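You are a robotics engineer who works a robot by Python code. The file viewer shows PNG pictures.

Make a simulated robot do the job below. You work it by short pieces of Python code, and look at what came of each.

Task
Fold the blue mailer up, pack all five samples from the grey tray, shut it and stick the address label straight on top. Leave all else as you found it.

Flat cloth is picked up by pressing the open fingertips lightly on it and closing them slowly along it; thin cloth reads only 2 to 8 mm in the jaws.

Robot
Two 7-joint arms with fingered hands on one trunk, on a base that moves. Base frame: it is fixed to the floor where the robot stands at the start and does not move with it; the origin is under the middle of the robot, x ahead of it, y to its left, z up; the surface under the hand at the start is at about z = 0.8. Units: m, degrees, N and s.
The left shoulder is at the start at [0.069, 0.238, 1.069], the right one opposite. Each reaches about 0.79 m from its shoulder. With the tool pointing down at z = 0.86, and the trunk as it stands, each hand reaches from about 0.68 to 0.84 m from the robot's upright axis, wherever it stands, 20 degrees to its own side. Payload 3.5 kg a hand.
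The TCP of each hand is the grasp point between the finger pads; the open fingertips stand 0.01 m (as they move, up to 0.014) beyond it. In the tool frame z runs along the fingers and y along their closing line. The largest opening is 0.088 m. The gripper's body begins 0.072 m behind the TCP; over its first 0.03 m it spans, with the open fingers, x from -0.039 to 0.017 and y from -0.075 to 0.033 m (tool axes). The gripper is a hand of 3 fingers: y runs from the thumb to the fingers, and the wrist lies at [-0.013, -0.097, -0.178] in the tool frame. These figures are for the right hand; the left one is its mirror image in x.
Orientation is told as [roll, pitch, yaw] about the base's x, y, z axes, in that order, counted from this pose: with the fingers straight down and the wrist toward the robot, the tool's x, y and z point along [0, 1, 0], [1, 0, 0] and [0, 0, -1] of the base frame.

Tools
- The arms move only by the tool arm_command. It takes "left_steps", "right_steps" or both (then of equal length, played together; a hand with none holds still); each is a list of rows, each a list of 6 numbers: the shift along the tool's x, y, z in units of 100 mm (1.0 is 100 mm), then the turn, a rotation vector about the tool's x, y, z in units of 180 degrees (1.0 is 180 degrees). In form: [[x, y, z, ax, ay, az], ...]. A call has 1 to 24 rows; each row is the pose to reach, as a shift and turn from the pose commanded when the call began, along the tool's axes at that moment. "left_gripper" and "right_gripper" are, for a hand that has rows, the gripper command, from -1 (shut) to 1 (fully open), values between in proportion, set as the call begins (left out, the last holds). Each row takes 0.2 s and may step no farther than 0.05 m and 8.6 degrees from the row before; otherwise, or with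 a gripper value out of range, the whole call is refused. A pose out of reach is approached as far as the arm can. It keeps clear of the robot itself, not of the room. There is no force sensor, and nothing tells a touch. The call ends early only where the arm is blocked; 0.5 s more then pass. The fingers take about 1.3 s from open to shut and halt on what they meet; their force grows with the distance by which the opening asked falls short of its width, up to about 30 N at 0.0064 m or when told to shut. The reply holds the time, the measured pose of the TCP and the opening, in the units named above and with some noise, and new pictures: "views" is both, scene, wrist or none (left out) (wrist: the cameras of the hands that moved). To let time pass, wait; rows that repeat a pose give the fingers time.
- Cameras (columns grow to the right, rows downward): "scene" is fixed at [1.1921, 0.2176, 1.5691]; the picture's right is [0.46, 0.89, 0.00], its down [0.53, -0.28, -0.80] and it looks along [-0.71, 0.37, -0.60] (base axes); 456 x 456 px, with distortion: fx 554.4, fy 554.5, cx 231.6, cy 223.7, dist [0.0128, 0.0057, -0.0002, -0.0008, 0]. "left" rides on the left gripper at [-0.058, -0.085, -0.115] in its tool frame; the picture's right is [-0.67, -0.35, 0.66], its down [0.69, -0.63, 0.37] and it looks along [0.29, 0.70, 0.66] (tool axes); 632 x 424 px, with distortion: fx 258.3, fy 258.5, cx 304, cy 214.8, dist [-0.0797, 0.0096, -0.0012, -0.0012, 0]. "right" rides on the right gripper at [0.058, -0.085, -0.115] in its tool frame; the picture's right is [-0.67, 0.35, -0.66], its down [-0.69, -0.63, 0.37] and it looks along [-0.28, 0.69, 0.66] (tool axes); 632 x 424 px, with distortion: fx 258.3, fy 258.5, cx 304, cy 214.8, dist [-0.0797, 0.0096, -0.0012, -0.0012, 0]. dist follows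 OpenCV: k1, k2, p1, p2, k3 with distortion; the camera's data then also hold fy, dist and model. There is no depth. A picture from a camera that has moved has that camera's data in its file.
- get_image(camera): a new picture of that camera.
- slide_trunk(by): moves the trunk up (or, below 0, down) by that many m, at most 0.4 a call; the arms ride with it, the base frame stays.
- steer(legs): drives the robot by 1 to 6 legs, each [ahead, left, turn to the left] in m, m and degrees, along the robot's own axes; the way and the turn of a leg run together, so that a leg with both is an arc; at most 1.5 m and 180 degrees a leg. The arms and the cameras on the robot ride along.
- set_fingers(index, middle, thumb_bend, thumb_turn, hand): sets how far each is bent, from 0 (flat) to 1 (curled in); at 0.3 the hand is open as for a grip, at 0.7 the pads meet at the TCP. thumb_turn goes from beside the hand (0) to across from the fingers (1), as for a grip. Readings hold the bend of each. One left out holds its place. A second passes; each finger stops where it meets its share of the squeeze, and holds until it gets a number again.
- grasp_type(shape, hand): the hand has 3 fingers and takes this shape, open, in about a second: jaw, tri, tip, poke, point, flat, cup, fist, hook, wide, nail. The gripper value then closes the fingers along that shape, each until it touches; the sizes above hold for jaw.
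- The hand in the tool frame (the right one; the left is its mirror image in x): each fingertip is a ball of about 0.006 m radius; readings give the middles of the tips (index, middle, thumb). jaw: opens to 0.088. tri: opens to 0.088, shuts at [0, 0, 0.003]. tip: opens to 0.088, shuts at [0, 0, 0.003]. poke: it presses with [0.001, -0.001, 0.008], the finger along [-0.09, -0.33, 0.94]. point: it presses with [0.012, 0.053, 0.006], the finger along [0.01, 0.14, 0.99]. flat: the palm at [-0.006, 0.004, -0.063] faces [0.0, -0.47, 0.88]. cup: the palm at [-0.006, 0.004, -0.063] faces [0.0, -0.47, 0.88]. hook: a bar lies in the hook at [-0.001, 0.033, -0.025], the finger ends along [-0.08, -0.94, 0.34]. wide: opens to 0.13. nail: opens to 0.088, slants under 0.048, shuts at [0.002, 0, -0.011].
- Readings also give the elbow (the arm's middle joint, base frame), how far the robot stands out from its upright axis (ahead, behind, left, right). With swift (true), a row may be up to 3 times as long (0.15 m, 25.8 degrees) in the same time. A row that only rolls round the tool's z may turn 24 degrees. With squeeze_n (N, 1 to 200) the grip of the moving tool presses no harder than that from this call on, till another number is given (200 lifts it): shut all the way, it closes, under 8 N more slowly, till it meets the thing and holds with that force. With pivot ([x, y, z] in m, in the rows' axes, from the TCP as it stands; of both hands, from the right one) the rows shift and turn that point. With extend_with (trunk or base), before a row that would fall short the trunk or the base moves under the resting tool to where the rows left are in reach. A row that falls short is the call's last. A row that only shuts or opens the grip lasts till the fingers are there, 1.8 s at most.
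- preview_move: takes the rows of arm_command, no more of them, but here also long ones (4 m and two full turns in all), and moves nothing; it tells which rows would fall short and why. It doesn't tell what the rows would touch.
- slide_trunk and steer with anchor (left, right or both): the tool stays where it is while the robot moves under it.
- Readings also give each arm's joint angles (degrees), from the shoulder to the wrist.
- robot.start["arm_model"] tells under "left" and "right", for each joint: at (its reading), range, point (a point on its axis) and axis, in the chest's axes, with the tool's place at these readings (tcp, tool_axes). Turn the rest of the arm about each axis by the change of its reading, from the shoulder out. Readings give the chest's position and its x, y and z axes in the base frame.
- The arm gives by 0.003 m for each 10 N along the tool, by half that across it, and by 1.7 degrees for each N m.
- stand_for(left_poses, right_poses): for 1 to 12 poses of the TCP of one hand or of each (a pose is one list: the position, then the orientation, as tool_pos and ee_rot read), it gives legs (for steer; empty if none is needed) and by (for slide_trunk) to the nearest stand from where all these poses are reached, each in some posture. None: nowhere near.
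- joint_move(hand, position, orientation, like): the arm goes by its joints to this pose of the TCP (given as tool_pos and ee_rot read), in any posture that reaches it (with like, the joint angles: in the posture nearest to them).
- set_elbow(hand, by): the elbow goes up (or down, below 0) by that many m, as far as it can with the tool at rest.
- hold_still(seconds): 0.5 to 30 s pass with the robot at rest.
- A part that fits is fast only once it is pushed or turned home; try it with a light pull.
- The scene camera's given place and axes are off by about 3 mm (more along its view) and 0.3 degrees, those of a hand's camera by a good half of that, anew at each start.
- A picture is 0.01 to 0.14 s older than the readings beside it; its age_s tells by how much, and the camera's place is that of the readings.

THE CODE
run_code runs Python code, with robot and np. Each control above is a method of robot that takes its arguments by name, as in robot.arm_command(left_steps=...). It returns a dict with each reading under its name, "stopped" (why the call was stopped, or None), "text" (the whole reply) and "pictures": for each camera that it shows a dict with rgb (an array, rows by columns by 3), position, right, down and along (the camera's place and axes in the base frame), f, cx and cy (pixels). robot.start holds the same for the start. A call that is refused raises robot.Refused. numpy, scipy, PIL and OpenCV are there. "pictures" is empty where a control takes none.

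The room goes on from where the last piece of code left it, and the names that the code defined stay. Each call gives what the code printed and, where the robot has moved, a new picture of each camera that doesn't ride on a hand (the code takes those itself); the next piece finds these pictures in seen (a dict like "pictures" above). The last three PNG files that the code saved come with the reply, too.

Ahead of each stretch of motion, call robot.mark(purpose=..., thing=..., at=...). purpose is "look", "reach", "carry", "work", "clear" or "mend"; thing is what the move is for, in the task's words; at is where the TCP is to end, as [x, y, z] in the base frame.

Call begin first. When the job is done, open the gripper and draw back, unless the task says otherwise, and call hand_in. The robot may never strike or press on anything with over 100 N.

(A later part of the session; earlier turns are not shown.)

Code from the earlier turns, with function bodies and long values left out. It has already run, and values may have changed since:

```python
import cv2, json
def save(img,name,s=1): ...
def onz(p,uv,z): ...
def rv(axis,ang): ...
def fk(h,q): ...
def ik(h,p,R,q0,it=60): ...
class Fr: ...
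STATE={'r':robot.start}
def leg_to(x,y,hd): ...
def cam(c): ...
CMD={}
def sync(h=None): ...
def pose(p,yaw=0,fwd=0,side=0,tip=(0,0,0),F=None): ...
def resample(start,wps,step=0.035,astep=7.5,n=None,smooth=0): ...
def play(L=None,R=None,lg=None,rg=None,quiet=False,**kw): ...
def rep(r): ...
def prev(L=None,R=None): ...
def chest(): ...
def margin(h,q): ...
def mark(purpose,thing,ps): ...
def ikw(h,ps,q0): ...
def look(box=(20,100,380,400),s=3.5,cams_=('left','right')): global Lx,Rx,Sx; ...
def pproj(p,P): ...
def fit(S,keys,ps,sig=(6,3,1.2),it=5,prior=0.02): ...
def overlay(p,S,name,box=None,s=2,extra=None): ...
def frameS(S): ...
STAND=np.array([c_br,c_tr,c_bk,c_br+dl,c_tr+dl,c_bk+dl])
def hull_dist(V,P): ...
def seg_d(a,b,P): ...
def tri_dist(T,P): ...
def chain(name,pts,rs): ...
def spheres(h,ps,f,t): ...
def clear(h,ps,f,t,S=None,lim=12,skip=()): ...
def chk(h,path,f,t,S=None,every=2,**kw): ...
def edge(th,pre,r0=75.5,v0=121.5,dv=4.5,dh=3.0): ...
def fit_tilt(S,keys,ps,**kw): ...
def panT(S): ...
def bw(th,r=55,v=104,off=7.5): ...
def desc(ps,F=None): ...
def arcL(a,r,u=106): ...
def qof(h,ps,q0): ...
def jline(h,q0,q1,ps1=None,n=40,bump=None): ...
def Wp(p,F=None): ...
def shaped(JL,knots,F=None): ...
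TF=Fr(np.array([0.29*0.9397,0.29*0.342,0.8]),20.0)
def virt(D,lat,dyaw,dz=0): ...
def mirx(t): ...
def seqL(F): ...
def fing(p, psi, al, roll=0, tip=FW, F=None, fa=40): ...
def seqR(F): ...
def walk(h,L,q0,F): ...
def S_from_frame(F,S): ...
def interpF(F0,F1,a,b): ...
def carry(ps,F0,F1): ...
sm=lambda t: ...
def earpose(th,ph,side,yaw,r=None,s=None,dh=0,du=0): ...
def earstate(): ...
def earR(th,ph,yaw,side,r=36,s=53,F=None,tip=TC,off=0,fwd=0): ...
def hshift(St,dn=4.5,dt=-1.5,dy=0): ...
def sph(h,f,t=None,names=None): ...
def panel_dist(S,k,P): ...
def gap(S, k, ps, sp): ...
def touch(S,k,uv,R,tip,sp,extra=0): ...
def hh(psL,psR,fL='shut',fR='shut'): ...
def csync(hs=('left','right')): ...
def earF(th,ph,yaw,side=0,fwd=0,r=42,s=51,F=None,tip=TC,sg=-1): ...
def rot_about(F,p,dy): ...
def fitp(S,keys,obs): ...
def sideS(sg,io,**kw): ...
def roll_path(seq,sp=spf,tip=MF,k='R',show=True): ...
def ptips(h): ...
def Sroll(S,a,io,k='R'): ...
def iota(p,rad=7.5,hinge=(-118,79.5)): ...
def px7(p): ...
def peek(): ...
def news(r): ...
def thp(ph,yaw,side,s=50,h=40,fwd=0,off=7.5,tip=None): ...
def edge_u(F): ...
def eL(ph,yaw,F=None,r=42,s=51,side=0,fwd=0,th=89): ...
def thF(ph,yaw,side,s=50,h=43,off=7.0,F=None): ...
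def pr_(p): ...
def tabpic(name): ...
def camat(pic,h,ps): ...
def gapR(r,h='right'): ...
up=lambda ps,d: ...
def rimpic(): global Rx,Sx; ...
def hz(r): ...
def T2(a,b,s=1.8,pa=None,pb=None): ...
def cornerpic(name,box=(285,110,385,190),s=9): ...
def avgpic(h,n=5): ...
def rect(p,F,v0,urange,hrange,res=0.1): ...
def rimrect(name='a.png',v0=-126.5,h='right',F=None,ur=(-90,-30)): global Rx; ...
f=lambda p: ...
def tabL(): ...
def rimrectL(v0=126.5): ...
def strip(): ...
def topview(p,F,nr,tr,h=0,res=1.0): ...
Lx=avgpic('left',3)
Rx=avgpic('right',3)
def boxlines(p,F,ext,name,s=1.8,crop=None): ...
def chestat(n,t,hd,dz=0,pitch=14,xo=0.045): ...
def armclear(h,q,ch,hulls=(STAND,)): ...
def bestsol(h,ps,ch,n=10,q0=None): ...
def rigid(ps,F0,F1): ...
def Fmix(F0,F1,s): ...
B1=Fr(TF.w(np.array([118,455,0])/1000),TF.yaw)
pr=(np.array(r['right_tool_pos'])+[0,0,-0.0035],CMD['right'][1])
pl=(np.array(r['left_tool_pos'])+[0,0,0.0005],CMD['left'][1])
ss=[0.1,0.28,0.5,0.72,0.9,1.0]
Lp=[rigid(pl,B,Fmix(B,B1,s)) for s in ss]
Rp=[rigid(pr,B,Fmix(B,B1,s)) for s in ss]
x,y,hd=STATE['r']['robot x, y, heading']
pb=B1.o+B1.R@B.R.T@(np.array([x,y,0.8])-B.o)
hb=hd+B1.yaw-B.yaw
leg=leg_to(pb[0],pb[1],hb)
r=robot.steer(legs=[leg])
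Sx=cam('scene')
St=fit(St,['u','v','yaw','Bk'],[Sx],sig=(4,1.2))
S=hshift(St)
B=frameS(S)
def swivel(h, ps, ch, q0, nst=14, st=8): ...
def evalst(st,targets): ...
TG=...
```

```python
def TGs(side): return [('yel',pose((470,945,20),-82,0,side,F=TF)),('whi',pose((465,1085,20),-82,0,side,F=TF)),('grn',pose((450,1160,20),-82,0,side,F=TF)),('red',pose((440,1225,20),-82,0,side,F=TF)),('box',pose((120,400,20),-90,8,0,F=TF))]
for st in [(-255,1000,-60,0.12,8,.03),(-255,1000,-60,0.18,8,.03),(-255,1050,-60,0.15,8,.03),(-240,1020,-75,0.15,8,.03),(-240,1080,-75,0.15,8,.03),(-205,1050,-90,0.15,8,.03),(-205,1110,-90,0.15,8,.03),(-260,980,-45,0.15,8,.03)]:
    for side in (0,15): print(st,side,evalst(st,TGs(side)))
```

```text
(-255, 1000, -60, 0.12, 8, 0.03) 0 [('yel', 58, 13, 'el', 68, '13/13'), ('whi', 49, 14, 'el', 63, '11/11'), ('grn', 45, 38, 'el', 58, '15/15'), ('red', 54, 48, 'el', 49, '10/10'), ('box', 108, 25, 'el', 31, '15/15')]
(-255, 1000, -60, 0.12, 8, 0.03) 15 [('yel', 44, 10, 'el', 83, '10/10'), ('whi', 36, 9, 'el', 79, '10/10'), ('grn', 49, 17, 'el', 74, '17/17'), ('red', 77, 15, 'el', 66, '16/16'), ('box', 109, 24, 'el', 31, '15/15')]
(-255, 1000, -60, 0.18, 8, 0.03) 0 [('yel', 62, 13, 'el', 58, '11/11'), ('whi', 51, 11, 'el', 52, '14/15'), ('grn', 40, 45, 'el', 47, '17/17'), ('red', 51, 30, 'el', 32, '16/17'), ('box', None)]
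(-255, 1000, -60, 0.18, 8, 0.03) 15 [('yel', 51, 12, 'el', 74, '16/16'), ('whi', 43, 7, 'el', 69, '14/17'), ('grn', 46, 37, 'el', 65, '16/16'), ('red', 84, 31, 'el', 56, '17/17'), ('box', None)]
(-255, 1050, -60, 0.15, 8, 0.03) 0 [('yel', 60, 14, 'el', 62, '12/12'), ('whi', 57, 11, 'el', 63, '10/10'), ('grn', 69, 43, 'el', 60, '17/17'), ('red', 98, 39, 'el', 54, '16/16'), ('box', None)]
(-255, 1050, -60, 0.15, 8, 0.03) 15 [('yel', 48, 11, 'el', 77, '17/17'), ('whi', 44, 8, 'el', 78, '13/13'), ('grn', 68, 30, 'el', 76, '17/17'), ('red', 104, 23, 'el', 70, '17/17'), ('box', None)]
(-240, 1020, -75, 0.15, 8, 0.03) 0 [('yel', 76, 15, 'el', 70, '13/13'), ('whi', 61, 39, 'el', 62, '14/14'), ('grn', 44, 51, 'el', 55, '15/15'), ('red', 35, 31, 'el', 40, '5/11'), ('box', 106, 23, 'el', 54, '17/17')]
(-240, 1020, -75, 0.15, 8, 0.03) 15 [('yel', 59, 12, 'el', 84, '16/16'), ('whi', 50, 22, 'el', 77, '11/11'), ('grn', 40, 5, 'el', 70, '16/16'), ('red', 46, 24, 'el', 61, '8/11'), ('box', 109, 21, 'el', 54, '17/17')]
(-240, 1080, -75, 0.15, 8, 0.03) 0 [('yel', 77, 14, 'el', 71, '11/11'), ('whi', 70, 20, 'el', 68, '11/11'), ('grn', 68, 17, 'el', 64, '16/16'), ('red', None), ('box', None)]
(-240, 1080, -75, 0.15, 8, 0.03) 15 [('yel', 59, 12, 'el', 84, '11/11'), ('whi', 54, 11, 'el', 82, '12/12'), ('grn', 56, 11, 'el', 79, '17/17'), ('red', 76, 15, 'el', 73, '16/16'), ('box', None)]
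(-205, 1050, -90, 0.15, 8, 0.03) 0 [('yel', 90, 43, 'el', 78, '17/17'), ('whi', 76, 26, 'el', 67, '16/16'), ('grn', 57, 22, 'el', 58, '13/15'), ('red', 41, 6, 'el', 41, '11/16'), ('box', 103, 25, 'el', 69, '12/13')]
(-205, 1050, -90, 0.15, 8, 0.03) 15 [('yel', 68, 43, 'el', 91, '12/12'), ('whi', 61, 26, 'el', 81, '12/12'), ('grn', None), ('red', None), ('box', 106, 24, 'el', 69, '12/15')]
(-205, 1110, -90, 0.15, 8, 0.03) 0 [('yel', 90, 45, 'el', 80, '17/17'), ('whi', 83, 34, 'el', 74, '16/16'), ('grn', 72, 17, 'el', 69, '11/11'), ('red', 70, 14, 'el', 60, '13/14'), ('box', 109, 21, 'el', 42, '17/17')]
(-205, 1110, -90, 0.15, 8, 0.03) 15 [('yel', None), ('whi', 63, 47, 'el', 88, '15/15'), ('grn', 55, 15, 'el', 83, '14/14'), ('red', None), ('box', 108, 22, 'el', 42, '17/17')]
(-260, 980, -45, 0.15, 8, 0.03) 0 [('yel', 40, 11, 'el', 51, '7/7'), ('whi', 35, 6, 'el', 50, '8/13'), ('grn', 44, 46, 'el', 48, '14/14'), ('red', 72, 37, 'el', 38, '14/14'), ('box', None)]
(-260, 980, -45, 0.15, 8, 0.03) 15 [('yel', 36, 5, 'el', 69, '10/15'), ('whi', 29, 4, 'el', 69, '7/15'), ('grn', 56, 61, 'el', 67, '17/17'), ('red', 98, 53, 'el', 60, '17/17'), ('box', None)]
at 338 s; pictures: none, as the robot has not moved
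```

```python
print('rack foot',TF.l(onz(Rx,np.array([447,52])/1.8,0.0))*1000, TF.l(onz(Rx,np.array([540,130])/1.8,0.15))*1000)
csync()
x,y,hd=STATE['r']['robot x, y, heading']; RB=Fr(np.array([x,y,0.8]),hd)
l0,r0=CMD['left'],CMD['right']; print(desc(l0,RB),desc(r0,RB))
Lp=[l0]*3+resample(l0,[up(l0,45),up(l0,85),pose((560,200,150),-75,0,0,F=RB),pose((450,320,190),-50,0,5,F=RB)],step=0.04,smooth=1)
Rp=resample(r0,[up(r0,45),up(r0,100),pose((570,-70,150),80,0,0,F=RB),pose((470,-160,170),70,0,0,F=RB)],step=0.035,smooth=1)
chk('left',Lp,'open','open',S,every=2,lim=8); chk('right',Rp,'shut','shut',S,every=2,lim=8)
prev(L=Lp,R=Rp)
```

```text
rack foot [-716.18179571 2424.78311819 -800.        ] [-199.38741722 2275.1693688  -650.        ]
csync left [-1.2 -0.5  0.4]
csync right [ 0.2 -0.7 -0.7]
([611.0, 145.0, 17.0], [[0.99, 0.1, -0.0], [0.1, -0.99, -0.02], [-0.0, 0.02, -1.0]]) ([621.0, -6.0, 11.0], [[-1.0, 0.03, 0.0], [0.03, 1.0, 0.05], [0.0, 0.05, -1.0]])
0 [112, 48, -124, 69, -24, 51, 82]  table:midtip 6,idxtip 7 | base:midtip 3,idxtip 4 | eFL:palm 3,idx 7 | sL:palm -3,idx 7 | rL:palm -4,mid 3,idx 2 | iL:palm -4,mid 3,idx 2
2 [112, 48, -124, 69, -24, 51, 82]  table:midtip 6,idxtip 7 | base:midtip 3,idxtip 4 | eFL:palm 3,idx 7 | sL:palm -3,idx 7 | rL:palm -4,mid 3,idx 2 | iL:palm -4,mid 3,idx 2
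4 [122, 52, -127, 73, -26, 57, 84]  
6 [132, 64, -132, 87, -27, 52, 93]  
8 [147, 77, -145, 103, -33, 44, 106]  
10 [158, 99, -145, 116, -68, 50, 134]  
11 [165, 113, -144, 121, -85, 63, 142]  
0 [89, 32, -63, 57, 130, -75, -33]  
2 [94, 36, -62, 61, 134, -80, -27]  
4 [94, 49, -64, 79, 132, -77, -14]  
6 [93, 62, -64, 96, 130, -73, -4]  
8 [91, 75, -62, 111, 129, -69, 2]  
9 [90, 82, -61, 118, 129, -67, 3]  
every row is in reach
left fingertips at the last pose, as now bent (base frame): [[-0.019, 0.8, 0.987], [-0.009, 0.81, 0.989], [-0.03, 0.814, 0.988]]
right fingertips at the last pose, as now bent (base frame): [[0.102, 0.355, 0.968], [0.117, 0.355, 0.968], [0.109, 0.357, 0.969]]
at 338 s; pictures: scene
```

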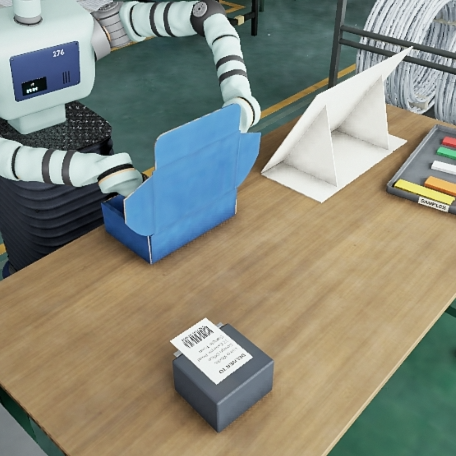

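```python
Lp=[l0]*3+resample(l0,[up(l0,40),up(l0,75),pose((545,225,105),-68,10,5,F=RB)],step=0.035,smooth=1)
Rp=resample(r0,[up(r0,45),up(r0,90),pose((570,-70,115),80,0,0,F=RB),pose((500,-150,115),70,5,0,F=RB)],step=0.035,smooth=1)
chk('left',Lp,'open','open',S,every=2,lim=3); chk('right',Rp,'shut','shut',S,every=3,lim=8)
goal=TF.w(np.array([-240,1020,0])/1000); leg=leg_to(goal[0],goal[1],TF.yaw-75); print(leg)
def legpose(leg,s):
    x0,y0,h0=STATE['r']['robot x, y, heading']; th=np.radians(leg[2])*s
    M=np.eye(2) if abs(th)<1e-4 else np.array([[np.sin(th),-(1-np.cos(th))],[1-np.cos(th),np.sin(th)]])/th
    d=rv([0,0,1],h0)[:2,:2]@M@np.array(leg[:2])*s
    return Fr(np.array([x0+d[0],y0+d[1],0.8]),h0+leg[2]*s)
for s in np.linspace(0,1,9):
    F=legpose(leg,s); pl_=up(rigid(Lp[-1],RB,F),150); pr_=up(rigid(Rp[-1],RB,F),150)
    a=np.radians(F.yaw-TF.yaw); n_=TF.l(F.o)[0]*1000
    print(round(s,2),np.round(TF.l(F.o)*1000)[:2],'col',round(-n_-165*(abs(np.cos(a))+abs(np.sin(a)))),np.round(TF.l(pl_[0])*1000),clear('left',pl_,'open','open',S,lim=50),'|R',np.round(TF.l(pr_[0])*1000),clear('right',pr_,'shut','shut',S,lim=50))
```

```text
0 [112, 48, -124, 69, -24, 51, 82]  eFL:palm 3 | sL:palm -3 | rL:palm -4,mid 3,idx 2 | iL:palm -4,mid 3,idx 2
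2 [112, 48, -124, 69, -24, 51, 82]  eFL:palm 3 | sL:palm -3 | rL:palm -4,mid 3,idx 2 | iL:palm -4,mid 3,idx 2
4 [119, 51, -126, 72, -25, 56, 84]  
6 [124, 64, -128, 88, -23, 44, 89]  
8 [127, 80, -131, 104, -21, 30, 93]  
0 [89, 32, -63, 57, 130, -75, -33]  
3 [92, 46, -64, 77, 130, -75, -17]  
6 [84, 69, -62, 106, 123, -62, -6]  
7 [80, 77, -60, 113, 122, -57, -5]  
[-0.1287510932686872, 0.6134597716141227, -69.5]
0.0 [-520.  502.] col 340 [ 44. 674. 255.]  |R [-37. 305. 265.] 
0.12 [-523.  580.] col 322 [ 61. 665. 255.]  |R [-75. 312. 265.] 
0.25 [-514.  658.] col 298 [ 76. 653. 255.]  |R [-111.  325.  265.] 
0.38 [-493.  733.] col 266 [ 89. 640. 255.]  |R [-146.  344.  265.] 
0.5 [-461.  805.] col 229 [100. 624. 255.]  |R [-176.  367.  265.] 
0.62 [-419.  871.] col 186 [109. 607. 255.]  |R [-203.  395.  265.] 
0.75 [-367.  929.] col 139 [115. 589. 255.]  |R [-226.  427.  265.] 
0.88 [-307.  979.] col 90 [118. 571. 255.]  |R [-243.  461.  265.] 
1.0 [-240. 1020.] col 38 [118. 552. 255.]  |R [-255.  498.  265.]
at 338 s; pictures: none, as the robot has not moved
```

```python
mark('clear','blue mailer',Lp[-1])
r=play(L=Lp,R=Rp,lg=0.1,squeeze_n=200); news(r)
Sx=cam('scene'); St=fit(St,['u','v','yaw','Bk'],[Sx],sig=(3,1.2)); S=hshift(St); B=frameS(S)
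robot.mark(purpose='reach',thing='samples in the grey tray',at=[round(float(v),3) for v in TF.w(np.array([118,552,255])/1000)])
r=robot.slide_trunk(by=0.15); STATE['r']=r; news(r); sync(); rep(r); print(r['chest axes'],r['trunk travel left (down, up)'],r['stands out'])
look()
```

```text
t 340.0 stopped None base [-0.388, 0.3927, 14.5] chest [-0.3445, 0.4071, 1.0689]
  left tcp [-74.7 220.1 104.3] err [ 1.5 -0.1 -0.7] 0.2 w 0.0501 bend [0.48, 0.47, 0.46, 1.0] q [128, 81, -131, 105, -23, 30, 94] elb [-338.  472.  402.]
      tips [[-70.1, 190.2, 105.7], [-56.3, 193.5, 107.3], [-83.9, 248.8, 95.8]]
  right tcp [-145.5 -150.   115.1] err [0.5 1.  0.1] 0.1 w 0.0001 bend [0.74, 0.72, 0.75, 1.0] q [80, 78, -60, 114, 122, -58, -5] elb [-386. -462.  288.]
      tips [[-152.3, -155.0, 113.6], [-135.8, -152.4, 113.5], [-140.5, -144.2, 119.3]]
[]
{'u': -21.3, 'v': 56.2, 'yaw': -24.9, 'F': 89.0, 'h': 0.0, 'rx': 0.0, 'ry': 0.0, 'Bk': 83.5, 'eFL': 90.0, 'eFR': 90.0, 'eBL': 90.0, 'lid': 0.0, 'eBR': 90.9, 'sR': 90.0, 'rollR': 180.0, 'sL': 90.0, 'rollL': 180.0} 13
[]
t 342.3 stopped None base [-0.388, 0.3927, 14.5] chest [-0.3962, 0.3931, 1.2282]
  left tcp [-76.7 219.8 253.6] err [0. 0. 0.] 0.0 w 0.0501 bend [0.48, 0.48, 0.46, 1.0] q [102, 71, -114, 89, -28, 38, 94] elb [-360.  457.  530.]
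      tips [[-72.1, 189.9, 255.0], [-58.3, 193.2, 256.5], [-86.0, 248.4, 245.1]]
  right tcp [-146.3 -152.1  263.8] err [0. 0. 0.] 0.0 w 0.0001 bend [0.74, 0.72, 0.75, 1.0] q [63, 62, -50, 99, 120, -69, -8] elb [-408. -438.  402.]
      tips [[-152.3, -156.5, 263.8], [-136.5, -154.4, 262.3], [-140.2, -144.9, 267.8]]
[[0.9662, 0.2495, -0.065], [-0.25, 0.9682, -0.0003], [0.0628, 0.0165, 0.9979]] [-0.302, 0.153] [0.58, 0.254, 0.518, 0.523]
at 342 s; pictures: scene, l.png, r.png, s.png
```

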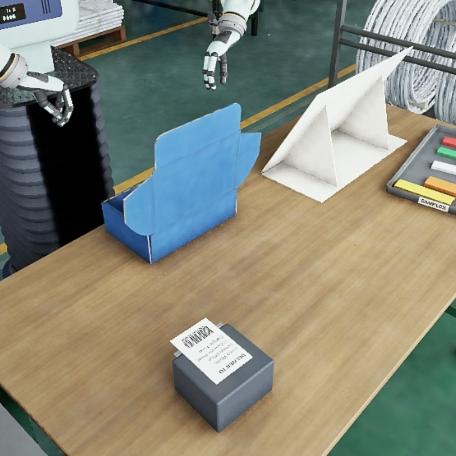

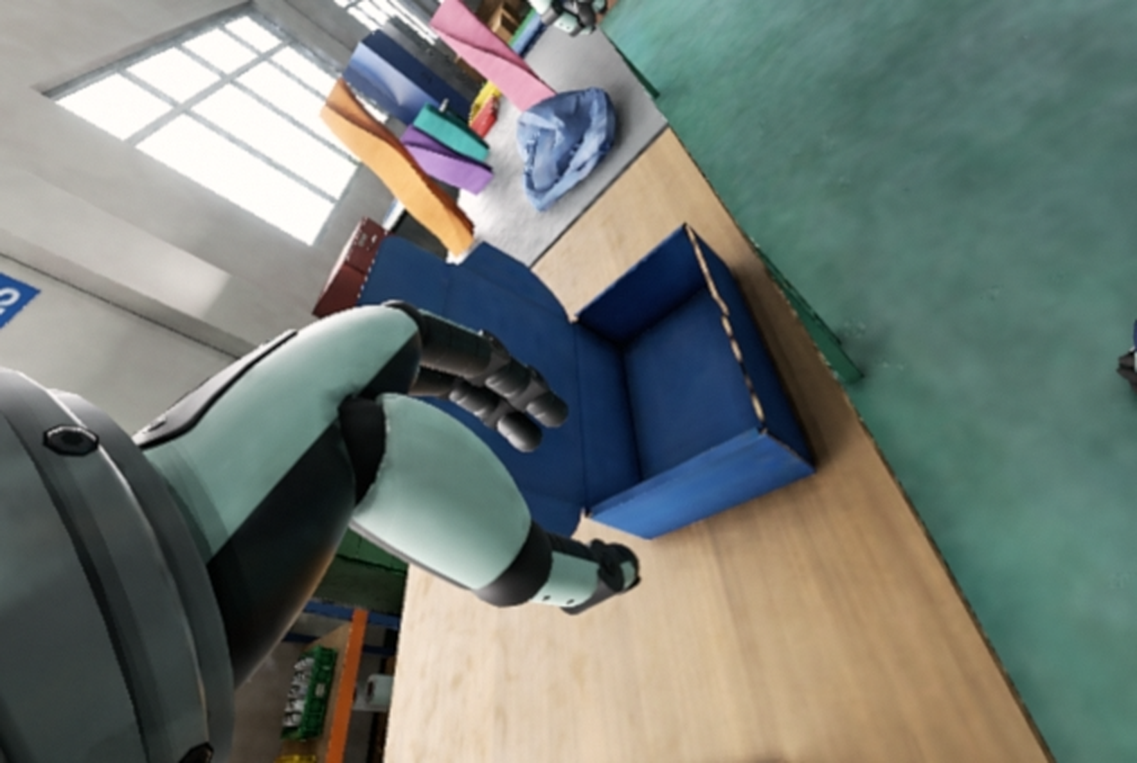

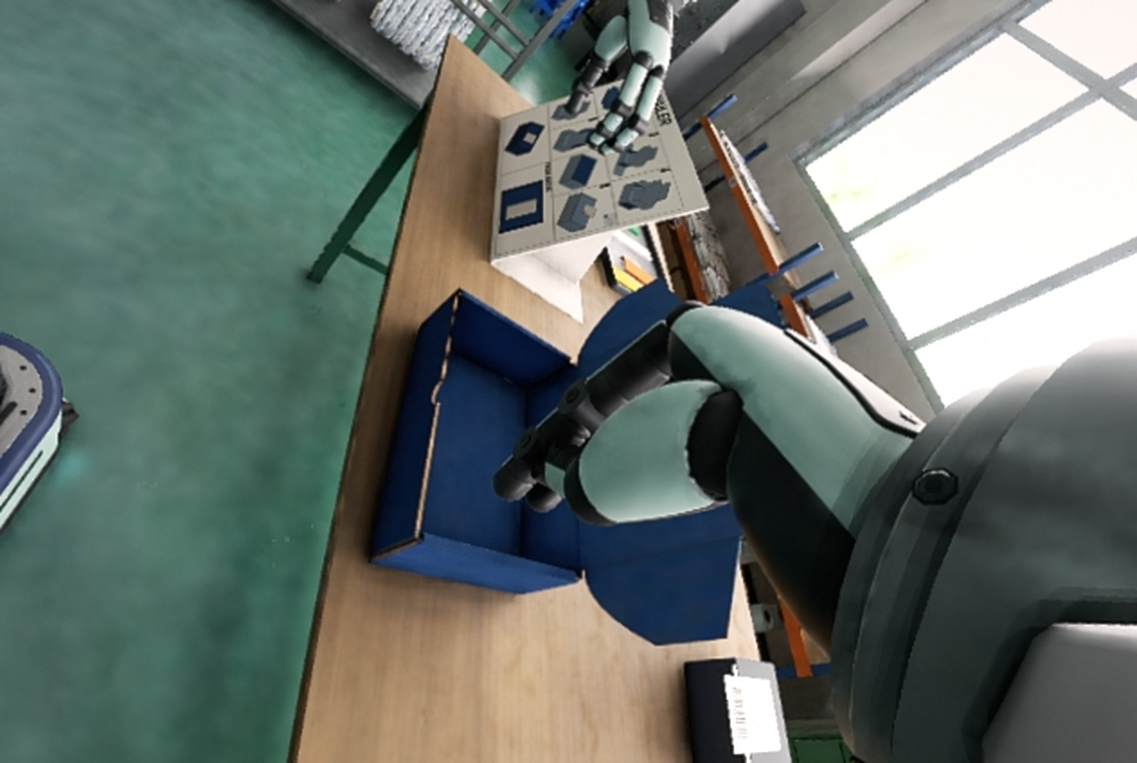

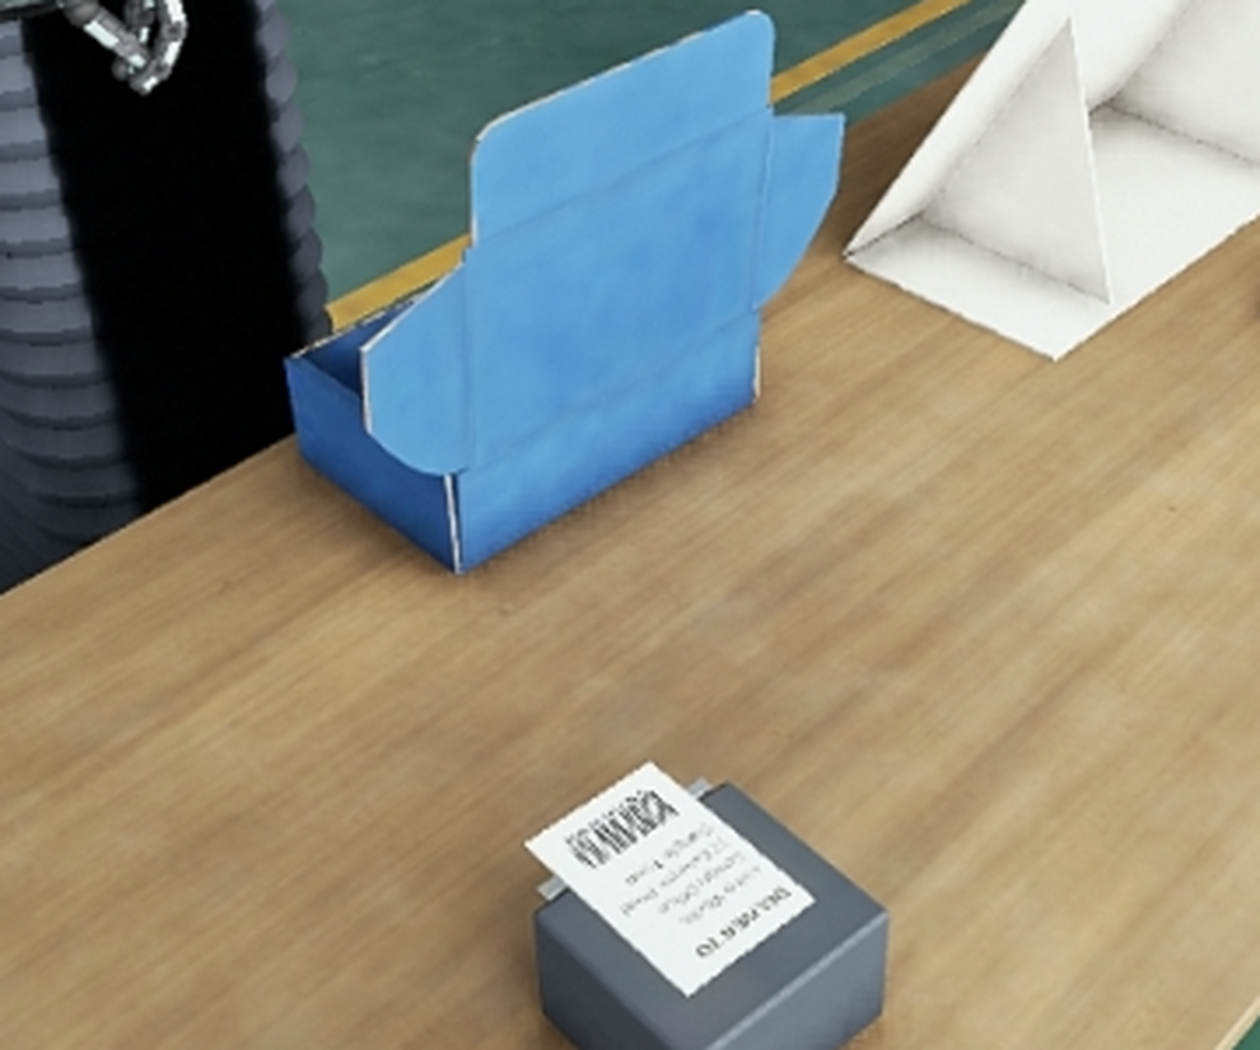

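```python
Rx=avgpic('right',5)
print('leg foot',TF.l(onz(Rx,np.array([313,279])/1.8,0.0))*1000,'table corner',TF.l(onz(Rx,np.array([450,35])/1.8,0.8))*1000)
def planeview(p,o,ex,ey,w,h,res):
    X,Y=np.meshgrid(np.arange(0,w,res),np.arange(0,h,res)); P=o+X.reshape(-1,1)/1000*ex+Y.reshape(-1,1)/1000*ey
    q=pproj(p,P).reshape(*X.shape,2).astype(np.float32)
    return cv2.remap(p['rgb'].astype(np.float32),q[...,0],q[...,1],cv2.INTER_CUBIC).clip(0,255)
o=TF.w(np.array([276,1173,264])/1000); ex=TF.w(np.array([273,750,264])/1000)-o; ex/=np.linalg.norm(ex); ey=TF.w(np.array([128,1173,5])/1000)-o; ey/=np.linalg.norm(ey)
save(planeview(Rx,o,ex,ey,430,305,0.4),'a.png')
for st in [(-240,1020,-75,0.159,3.7,-.008),(-240,990,-75,0.159,3.7,-.008),(-230,1020,-80,0.159,3.7,-.008),(-250,980,-68,0.159,3.7,-.008)]:
    for side in (10,): print(st,side,evalst(st,TGs(side)))
```

```text
leg foot [  38.55902725 1297.65952134 -800.        ] table corner [ -10.80321155 1341.20016062    0.        ]
(-240, 1020, -75, 0.159, 3.7, -0.008) 10 [('yel', 62, 12, 'el', 76, '10/10'), ('whi', 54, 12, 'el', 71, '13/13'), ('grn', 48, 23, 'el', 67, '12/12'), ('red', 72, 13, 'el', 58, '15/15'), ('box', 114, 16, 'el', 18, '15/15')]
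(-240, 990, -75, 0.159, 3.7, -0.008) 10 [('yel', 61, 18, 'el', 76, '12/12'), ('whi', None), ('grn', 39, 33, 'el', 62, '10/10'), ('red', 62, 11, 'el', 50, '15/17'), ('box', 115, 23, 'el', 45, '17/17')]
(-230, 1020, -80, 0.159, 3.7, -0.008) 10 [('yel', 68, 18, 'el', 79, '11/11'), ('whi', 59, 30, 'el', 73, '11/11'), ('grn', 49, 9, 'el', 67, '17/17'), ('red', 58, 16, 'el', 58, '10/12'), ('box', 109, 27, 'el', 42, '13/13')]
(-250, 980, -68, 0.159, 3.7, -0.008) 10 [('yel', 53, 11, 'el', 71, '12/12'), ('whi', 44, 8, 'el', 65, '10/10'), ('grn', 40, 22, 'el', 58, '17/17'), ('red', 49, 39, 'el', 49, '8/10'), ('box', 117, 27, 'el', 29, '15/15')]
at 342 s; pictures: a.png
```

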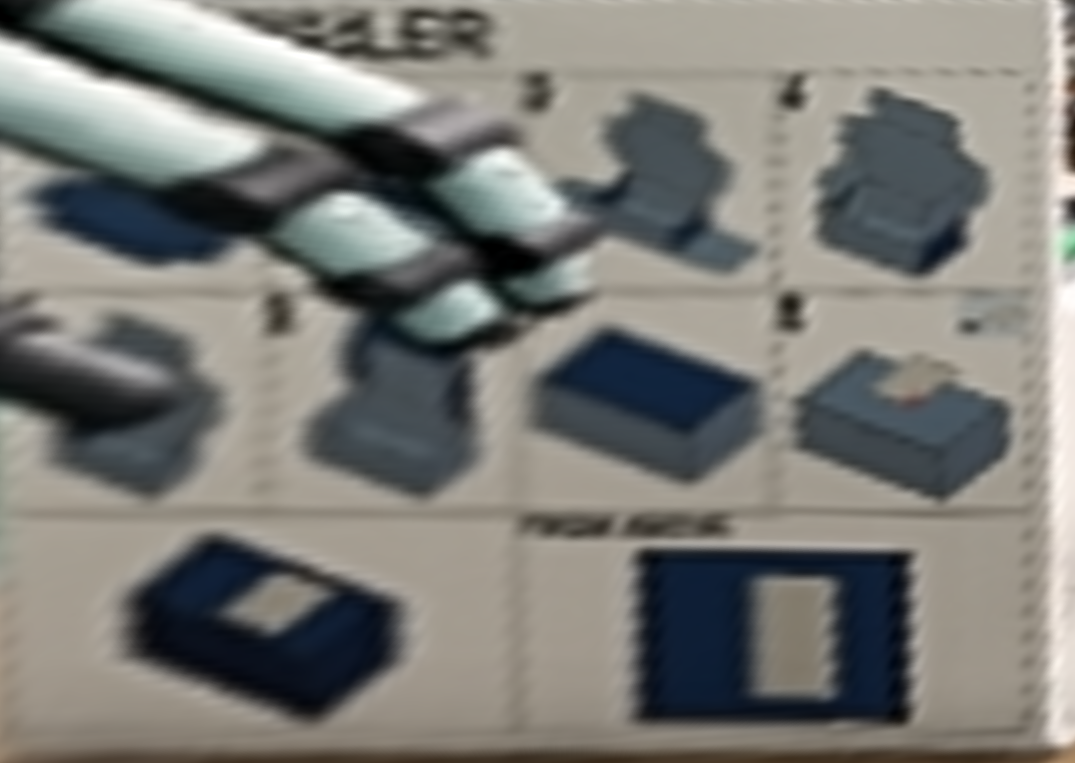

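```python
goal=TF.w(np.array([-238,1005,0])/1000); leg=leg_to(goal[0],goal[1],TF.yaw-78); print(leg)
robot.mark(purpose='reach',thing='samples in the grey tray',at=[round(float(v),3) for v in rigid(CMD['left'],RB,legpose(leg,1))[0]])
r=robot.steer(legs=[leg]); STATE['r']=r; news(r); sync(); rep(r)
x,y,hd=r['robot x, y, heading']; RB=Fr(np.array([x,y,0.8]),hd); print(TF.l(RB.o)*1000,hd-TF.yaw)
look(box=(150,0,456,260))
csync(); print(desc(CMD['left'],TF),desc(CMD['right'],TF))
```

```text
[-0.133227941281489, 0.6028640134065385, -72.5]
['cut short: leg 1']
t 346.0 stopped None base [-0.3032, 0.9603, -57.5] chest [-0.3059, 0.9651, 1.228]
  left tcp [-26.   65.7 254.5] err [0. 0. 0.] 0.0 w 0.0501 bend [0.48, 0.48, 0.46, 1.0] q [102, 71, -114, 89, -28, 37, 94] elb [113. 404. 531.]
      tips [[-52.9, 51.8, 255.9], [-45.4, 39.8, 257.5], [-1.8, 83.5, 245.9]]
  right tcp [-401.3   17.2  264.4] err [0. 0. 0.] 0.0 w 0.0001 bend [0.74, 0.72, 0.75, 1.0] q [64, 62, -50, 99, 120, -69, -8] elb [-753.  179.  400.]
      tips [[-407.4, 21.5, 264.4], [-402.0, 6.6, 261.8], [-392.6, 13.6, 268.4]]
[-246.47287197 1006.09355239    0.        ] -77.5
csync left [0.3 1.7 0.9]
csync right [1.7 1.1 0.8]
([92.0, 519.0, 255.0], [[0.58, -0.81, 0.08], [-0.81, -0.56, 0.17], [-0.09, -0.17, -0.98]]) ([-284.0, 482.0, 265.0], [[0.13, 0.99, 0.0], [0.99, -0.13, 0.09], [0.09, -0.01, -1.0]])
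at 346 s; pictures: scene, l.png, r.png, s.png
```

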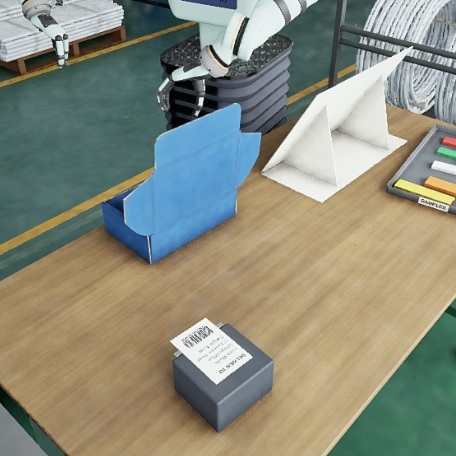

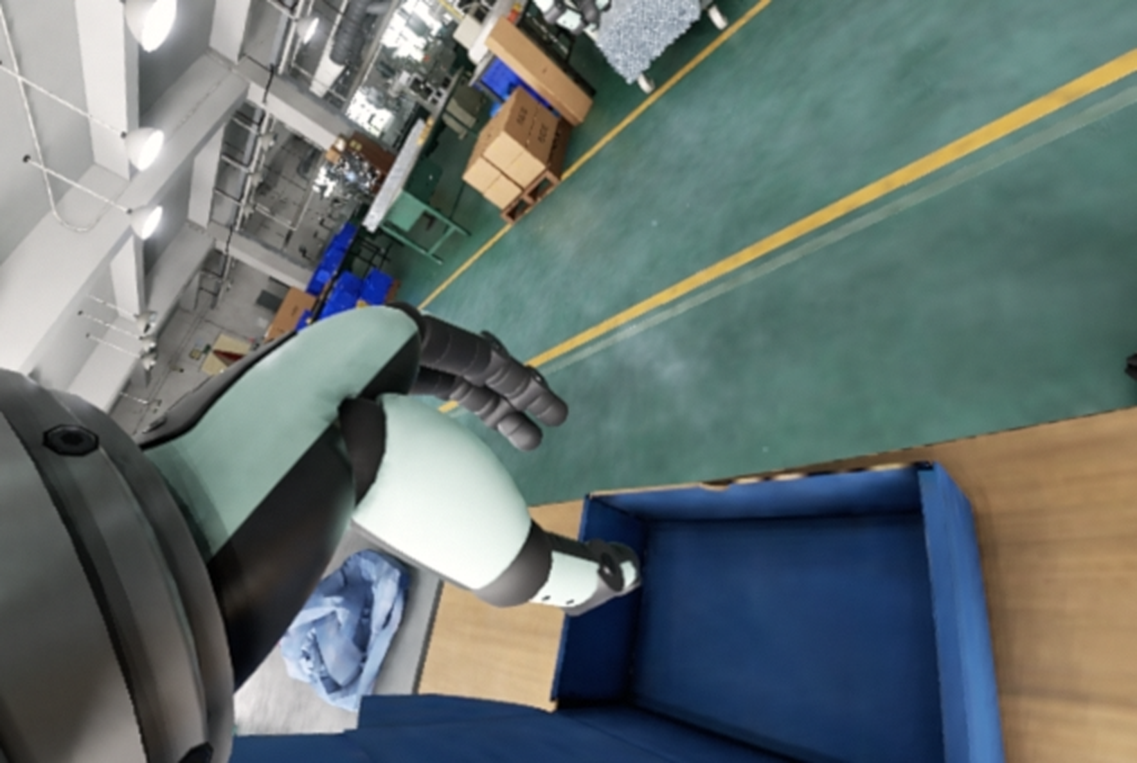

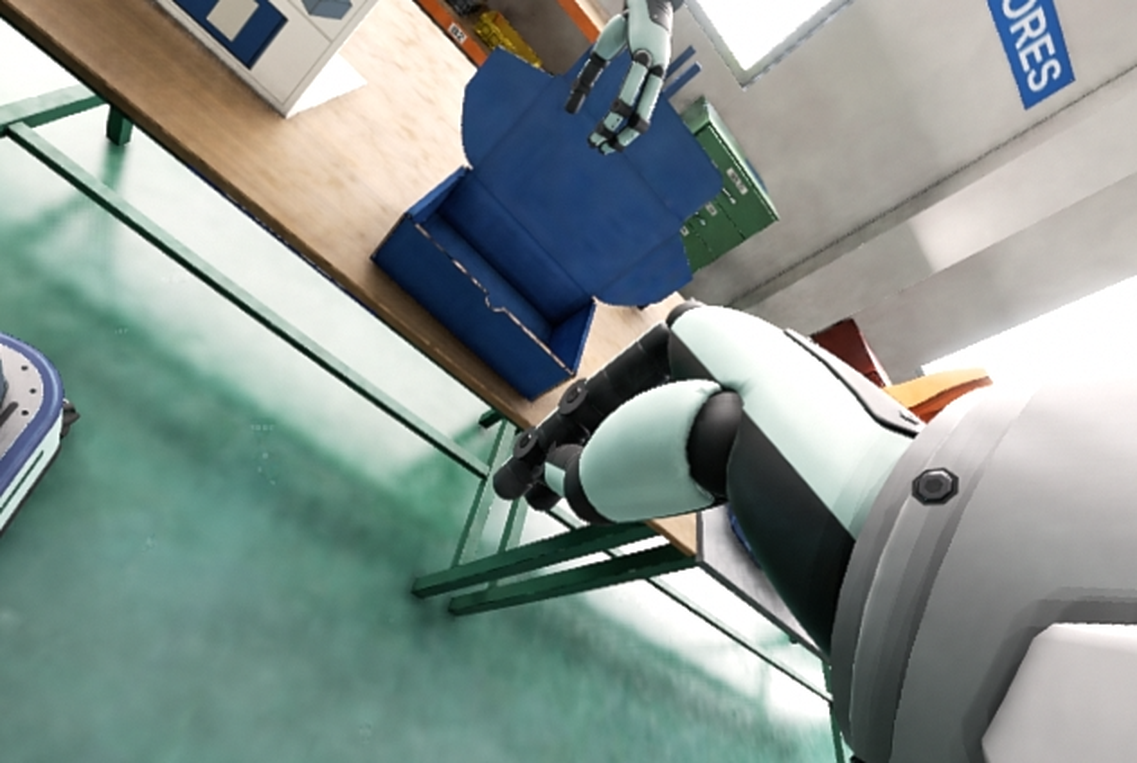

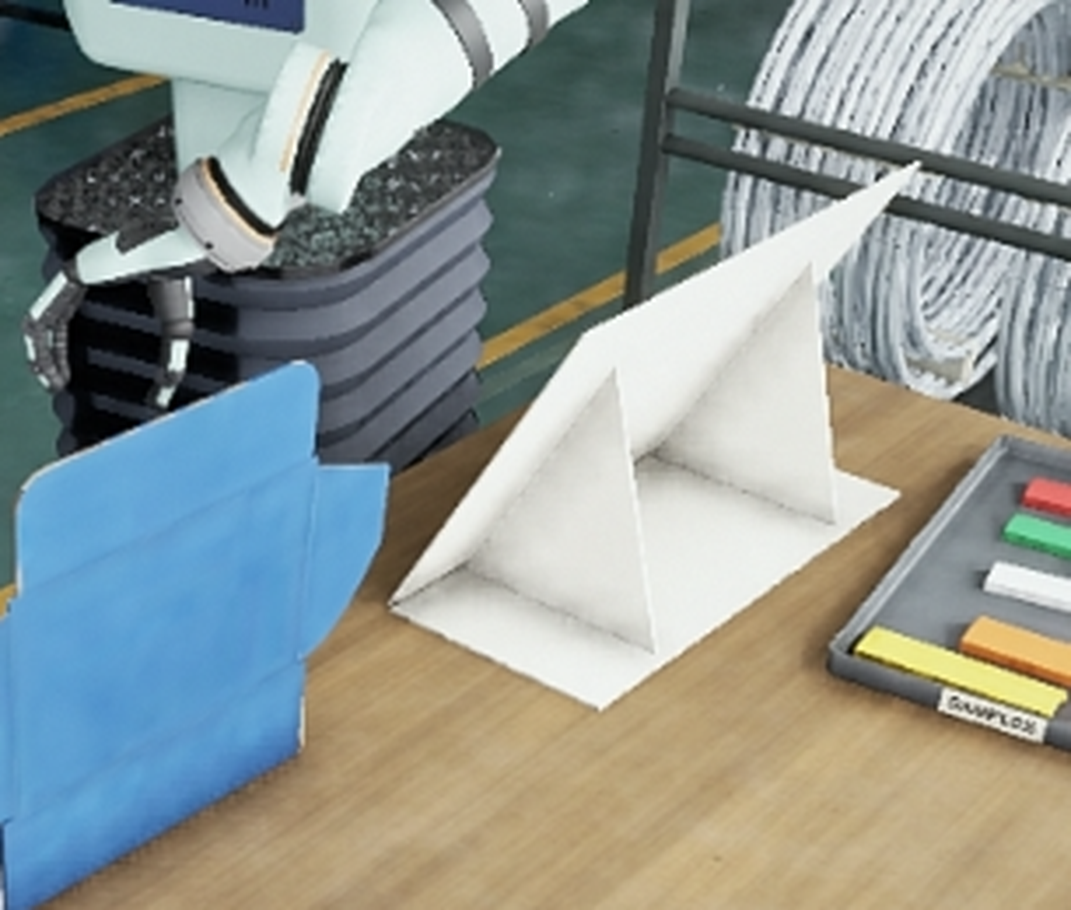

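```python
print(STATE['r']['text'][:400]); print({k:v for k,v in STATE['r'].items() if k not in('text','pictures') and not k.startswith(('left','right'))})
Sx=avgpic('scene',3); St=fit(St,['u','v','yaw','Bk'],[Sx],sig=(3,1.2)); S=hshift(St); B=frameS(S); print(TF.l(B.o)*1000,B.yaw-TF.yaw)
overlay(Sx,St,'s.png',box=(100,0,456,280),s=3.2,extra=STAND)
overlay(Lx,S,'l.png',s=1.8)
save(255*np.clip(avgpic('left',4)['rgb'][240:424,290:580]/120,0,1)**0.6,'a.png',4)
```

```text
time: 346.0
left_tool_pos: [0.1807, 0.6169, 1.0545]
left_ee_rot: [4.8, -9.9, -125.2]
left_grip_width: 0.0501
left_shape: jaw
left_bend: [0.48, 0.48, 0.46, 1.0]
left_fingertips: [[-0.0052, 0.0297, 0.0033], [0.009, 0.0311, 0.0031], [-0.0001, -0.0311, 0.0033]]
left_joint angles: [101.9, 71.0, -114.1, 89.3, -28.2, 37.0, 94.2]
left_elbow: [0.2074, 0.9816, 1.3306]
right_tool_pos: [-0.161, 0.4542, 1.0644
{'stopped': None, 'time': 346.0, 'trunk travel left (down, up)': [-0.304, 0.151], 'robot x, y, heading': [-0.3032, 0.9603, -57.5], 'stands out': [0.581, 0.248, 0.517, 0.525], 'chest position': [-0.3059, 0.9651, 1.228], 'chest axes': [[0.5365, -0.8414, -0.0651], [0.8432, 0.5375, 0.0013], [0.0339, -0.0556, 0.9979]], 'cut short': 'leg 1'}
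{'u': -20.6, 'v': 56.6, 'yaw': -24.8, 'F': 89.0, 'h': 0.0, 'rx': 0.0, 'ry': 0.0, 'Bk': 83.8, 'eFL': 90.0, 'eFR': 90.0, 'eBL': 90.0, 'lid': 0.0, 'eBR': 90.9, 'sR': 90.0, 'rollR': 180.0, 'sL': 90.0, 'rollL': 180.0} 14
[115.0919074 451.9587258   0.       ] -1.846269768739095
Traceback (most recent call last):
  File "code235", line 3, in <module>
    overlay(Sx,St,'s.png',box=(100,0,456,280),s=3.2,extra=STAND)
    ~~~~~~~^^^^^^^^^^^^^^^^^^^^^^^^^^^^^^^^^^^^^^^^^^^^^^^^^^^^^
  File "code22", line 84, in overlay
    Image.fromarray(im).save(name)
    ~~~~~~~~~~~~~~~^^^^
TypeError: Cannot handle this data type: (1, 1, 3), <f8
at 346 s; pictures: none, as the robot has not moved
```

```python
_avg=avgpic
def avgpic(h,n=4):
    ps=[cam(h) for _ in range(n)]; p=dict(ps[-1]); p['rgbf']=np.mean([q['rgb'].astype(float) for q in ps],axis=0); p['rgb']=p['rgbf'].round().astype(np.uint8)
    for k in ('position','right','down','along'): p[k]=np.mean([np.array(q[k]) for q in ps],axis=0)
    return p
Sx=avgpic('scene',3); overlay(Sx,St,'s.png',box=(100,0,456,280),s=3.2,extra=STAND)
Lx=avgpic('left',4); save(255*np.clip(Lx['rgbf'][240:424,290:580]/120,0,1)**0.6,'a.png',4)
def armwalk(h,path,q0=None,every=2,S_=None,f='open',t='open',extra=None):
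    q=np.array(q0 if q0 is not None else STATE['r'][h+'_joint angles'],float); ch=chest(); worst=1e9
    for i,p_ in enumerate(path):
        q,ok=ikw(h,p_,q); c,P=armclear(h,q,ch); worst=min(worst,c)
        if i%every==0 or i==len(path)-1 or not ok: print(i,np.round(TF.l(p_[0])*1000).astype(int).tolist(),q.round().astype(int).tolist(),'' if ok else 'FAIL','arm',round(c),'elb',np.round(TF.l(P[3])*1000).astype(int).tolist(),clear(h,p_,f,t,S_,lim=25))
    return q
P=lambda p,yaw,fwd=0,side=0,**k: pose(p,yaw,fwd,side,F=TF,**k)
W=[P((150,620,300),-125,15,10),P((300,760,315),-105,15,15),P((420,900,290),-90,10,15),P((470,1020,230),-84,0,12)]
LA=resample(CMD['left'],W,step=0.045,smooth=2); armwalk('left',LA,S_=S); prev(L=LA)
```

```text
0 [111, 553, 270] [107, 80, -119, 101, -30, 27, 102]  arm 151 elb [256, 899, 549] 
2 [154, 618, 295] [130, 98, -142, 118, -51, 14, 131]  arm 118 elb [271, 998, 564] 
4 [214, 680, 306] [135, 122, -140, 123, -89, 34, 148]  arm 108 elb [274, 1099, 492] 
6 [279, 741, 311] [130, 140, -128, 124, -95, 46, 140]  arm 110 elb [245, 1167, 442] 
8 [339, 806, 306] [98, 142, -110, 120, -70, 34, 125]  arm 118 elb [214, 1202, 505] 
10 [395, 874, 293] [79, 144, -106, 112, -40, 30, 100]  arm 130 elb [193, 1207, 548] 
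12 [438, 945, 267] [76, 145, -112, 102, -30, 35, 85]  arm 140 elb [190, 1207, 554] 
14 [470, 1020, 230] [79, 143, -122, 90, -31, 43, 77]  arm 149 elb [199, 1204, 542] 
every row is in reach
left fingertips at the last pose, as now bent (base frame): [[0.375, 1.189, 1.024], [0.387, 1.194, 1.027], [0.352, 1.246, 1.025]]
at 346 s; pictures: scene, s.png, a.png
```

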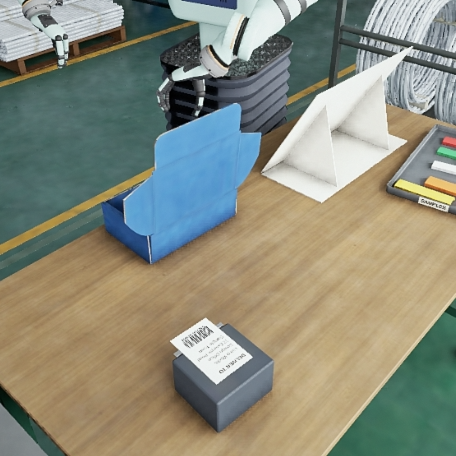

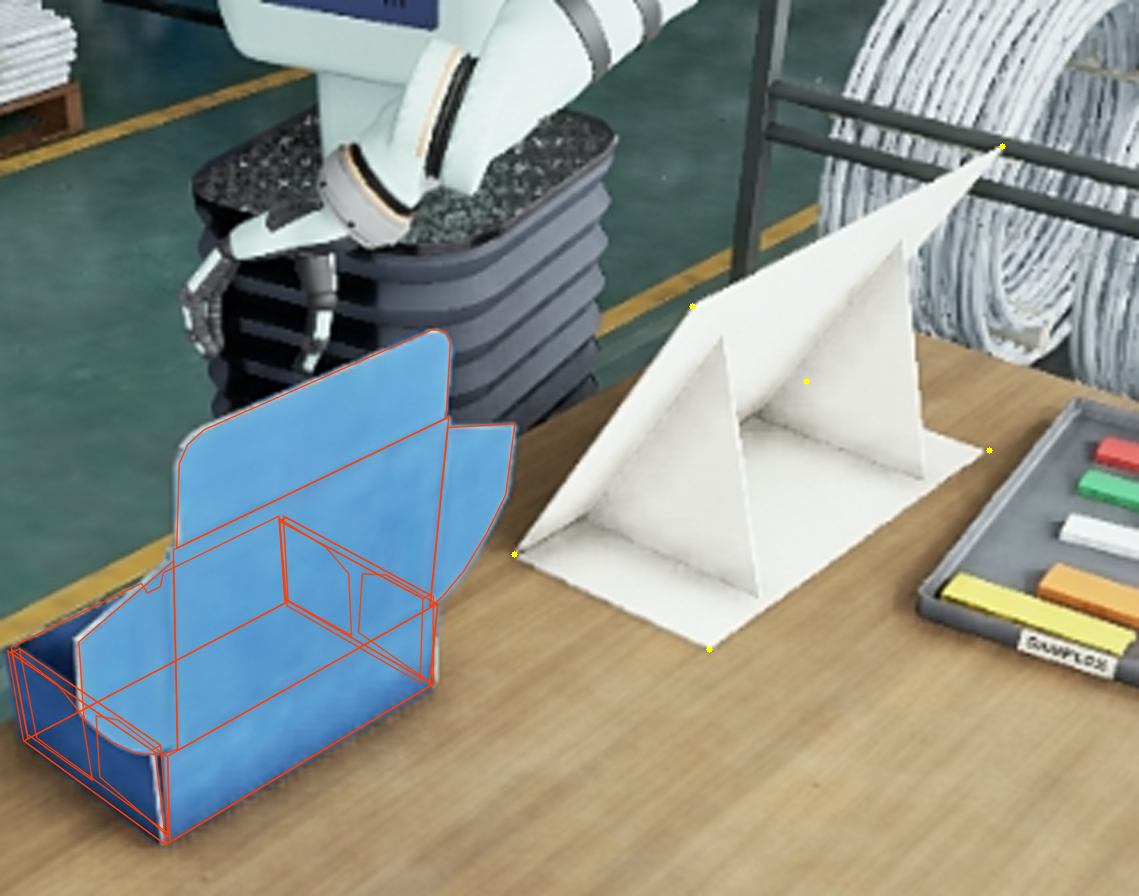

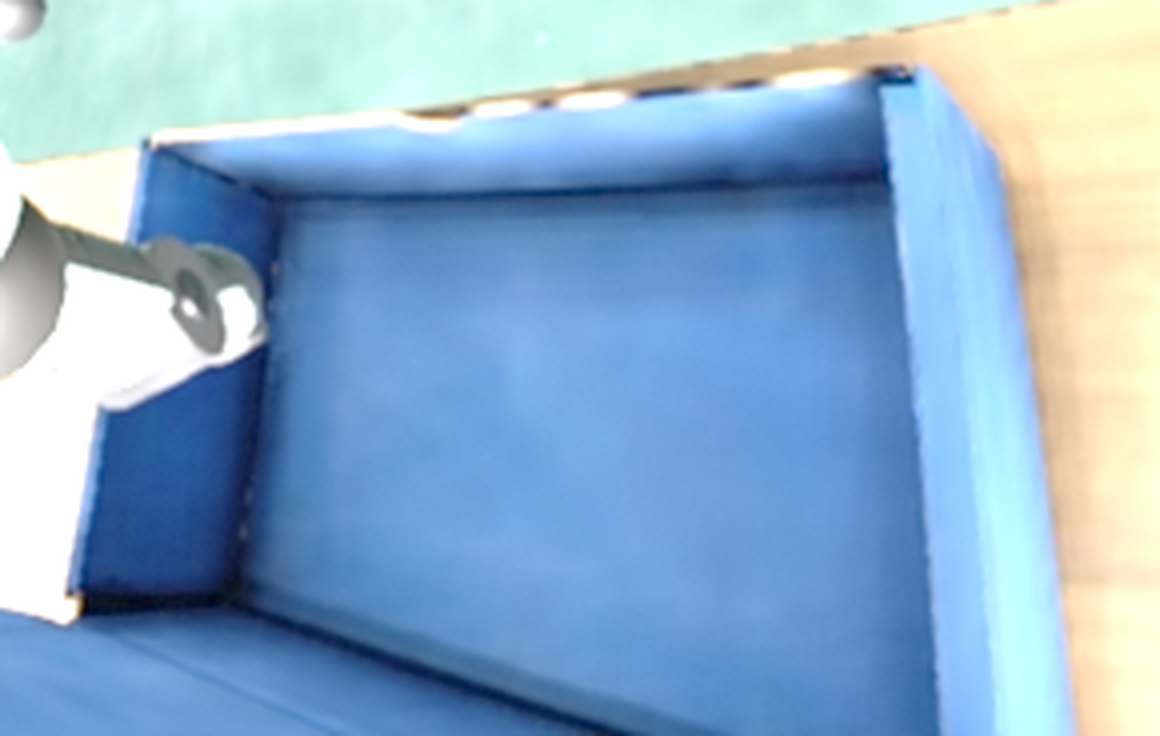

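```python
W=[P((160,610,300),-125,15,10),P((330,740,315),-105,15,15),P((440,920,290),-90,8,15),P((465,1100,235),-84,-3,12),P((455,1225,170),-82,-12,10)]
LA=resample(CMD['left'],W,step=0.046,smooth=2); armwalk('left',LA,S_=S,every=3); prev(L=LA); print(len(LA))
mark('reach','red sample in the grey tray',LA[-1])
r=play(L=LA[:11],lg=0.4,quiet=True); print(np.round(r['left_joint angles']),TF.l(np.array(r['left_elbow']))*1000, armclear('left',np.array(r['left_joint angles']),chest())[0])
La=cam('left')
armwalk('left',LA[11:],S_=S,every=3)
```

```text
0 [114, 549, 270] [106, 80, -119, 99, -29, 29, 101]  arm 152 elb [255, 896, 547] 
3 [194, 635, 302] [130, 106, -140, 117, -64, 21, 137]  arm 108 elb [277, 1034, 542] 
6 [298, 718, 311] [131, 133, -132, 117, -87, 42, 136]  arm 114 elb [260, 1141, 462] 
9 [379, 821, 304] [112, 144, -117, 111, -78, 46, 121]  arm 134 elb [220, 1202, 468] 
12 [438, 938, 283] [74, 145, -108, 102, -30, 37, 84]  arm 151 elb [188, 1206, 559] 
15 [459, 1064, 245] [66, 145, -120, 90, -15, 47, 60]  arm 148 elb [184, 1201, 573] 
18 [458, 1185, 191] [76, 142, -142, 74, -17, 56, 48]  arm 136 elb [194, 1209, 541] 
19 [455, 1225, 170] [73, 142, -142, 76, -18, 53, 50] FAIL arm 132 elb [192, 1207, 550] 
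every row is in reach
left fingertips at the last pose, as now bent (base frame): [[0.291, 1.378, 0.958], [0.303, 1.383, 0.96], [0.267, 1.433, 0.971]]
20
[ 101.  146. -112.  109.  -68.   43.  113.] [ 207.92815981 1216.89194497  492.8       ] 141.7168229880278
0 [423, 898, 292] [87, 145, -109, 106, -51, 38, 102]  arm 147 elb [198, 1217, 528] 
3 [454, 1022, 259] [65, 145, -114, 95, -17, 43, 66]  arm 151 elb [185, 1203, 577] 
6 [461, 1146, 211] [71, 143, -133, 81, -16, 53, 52]  arm 138 elb [191, 1210, 557] 
8 [455, 1225, 170] [72, 143, -141, 77, -18, 52, 50] FAIL arm 132 elb [193, 1211, 552]
at 349 s; pictures: scene
```

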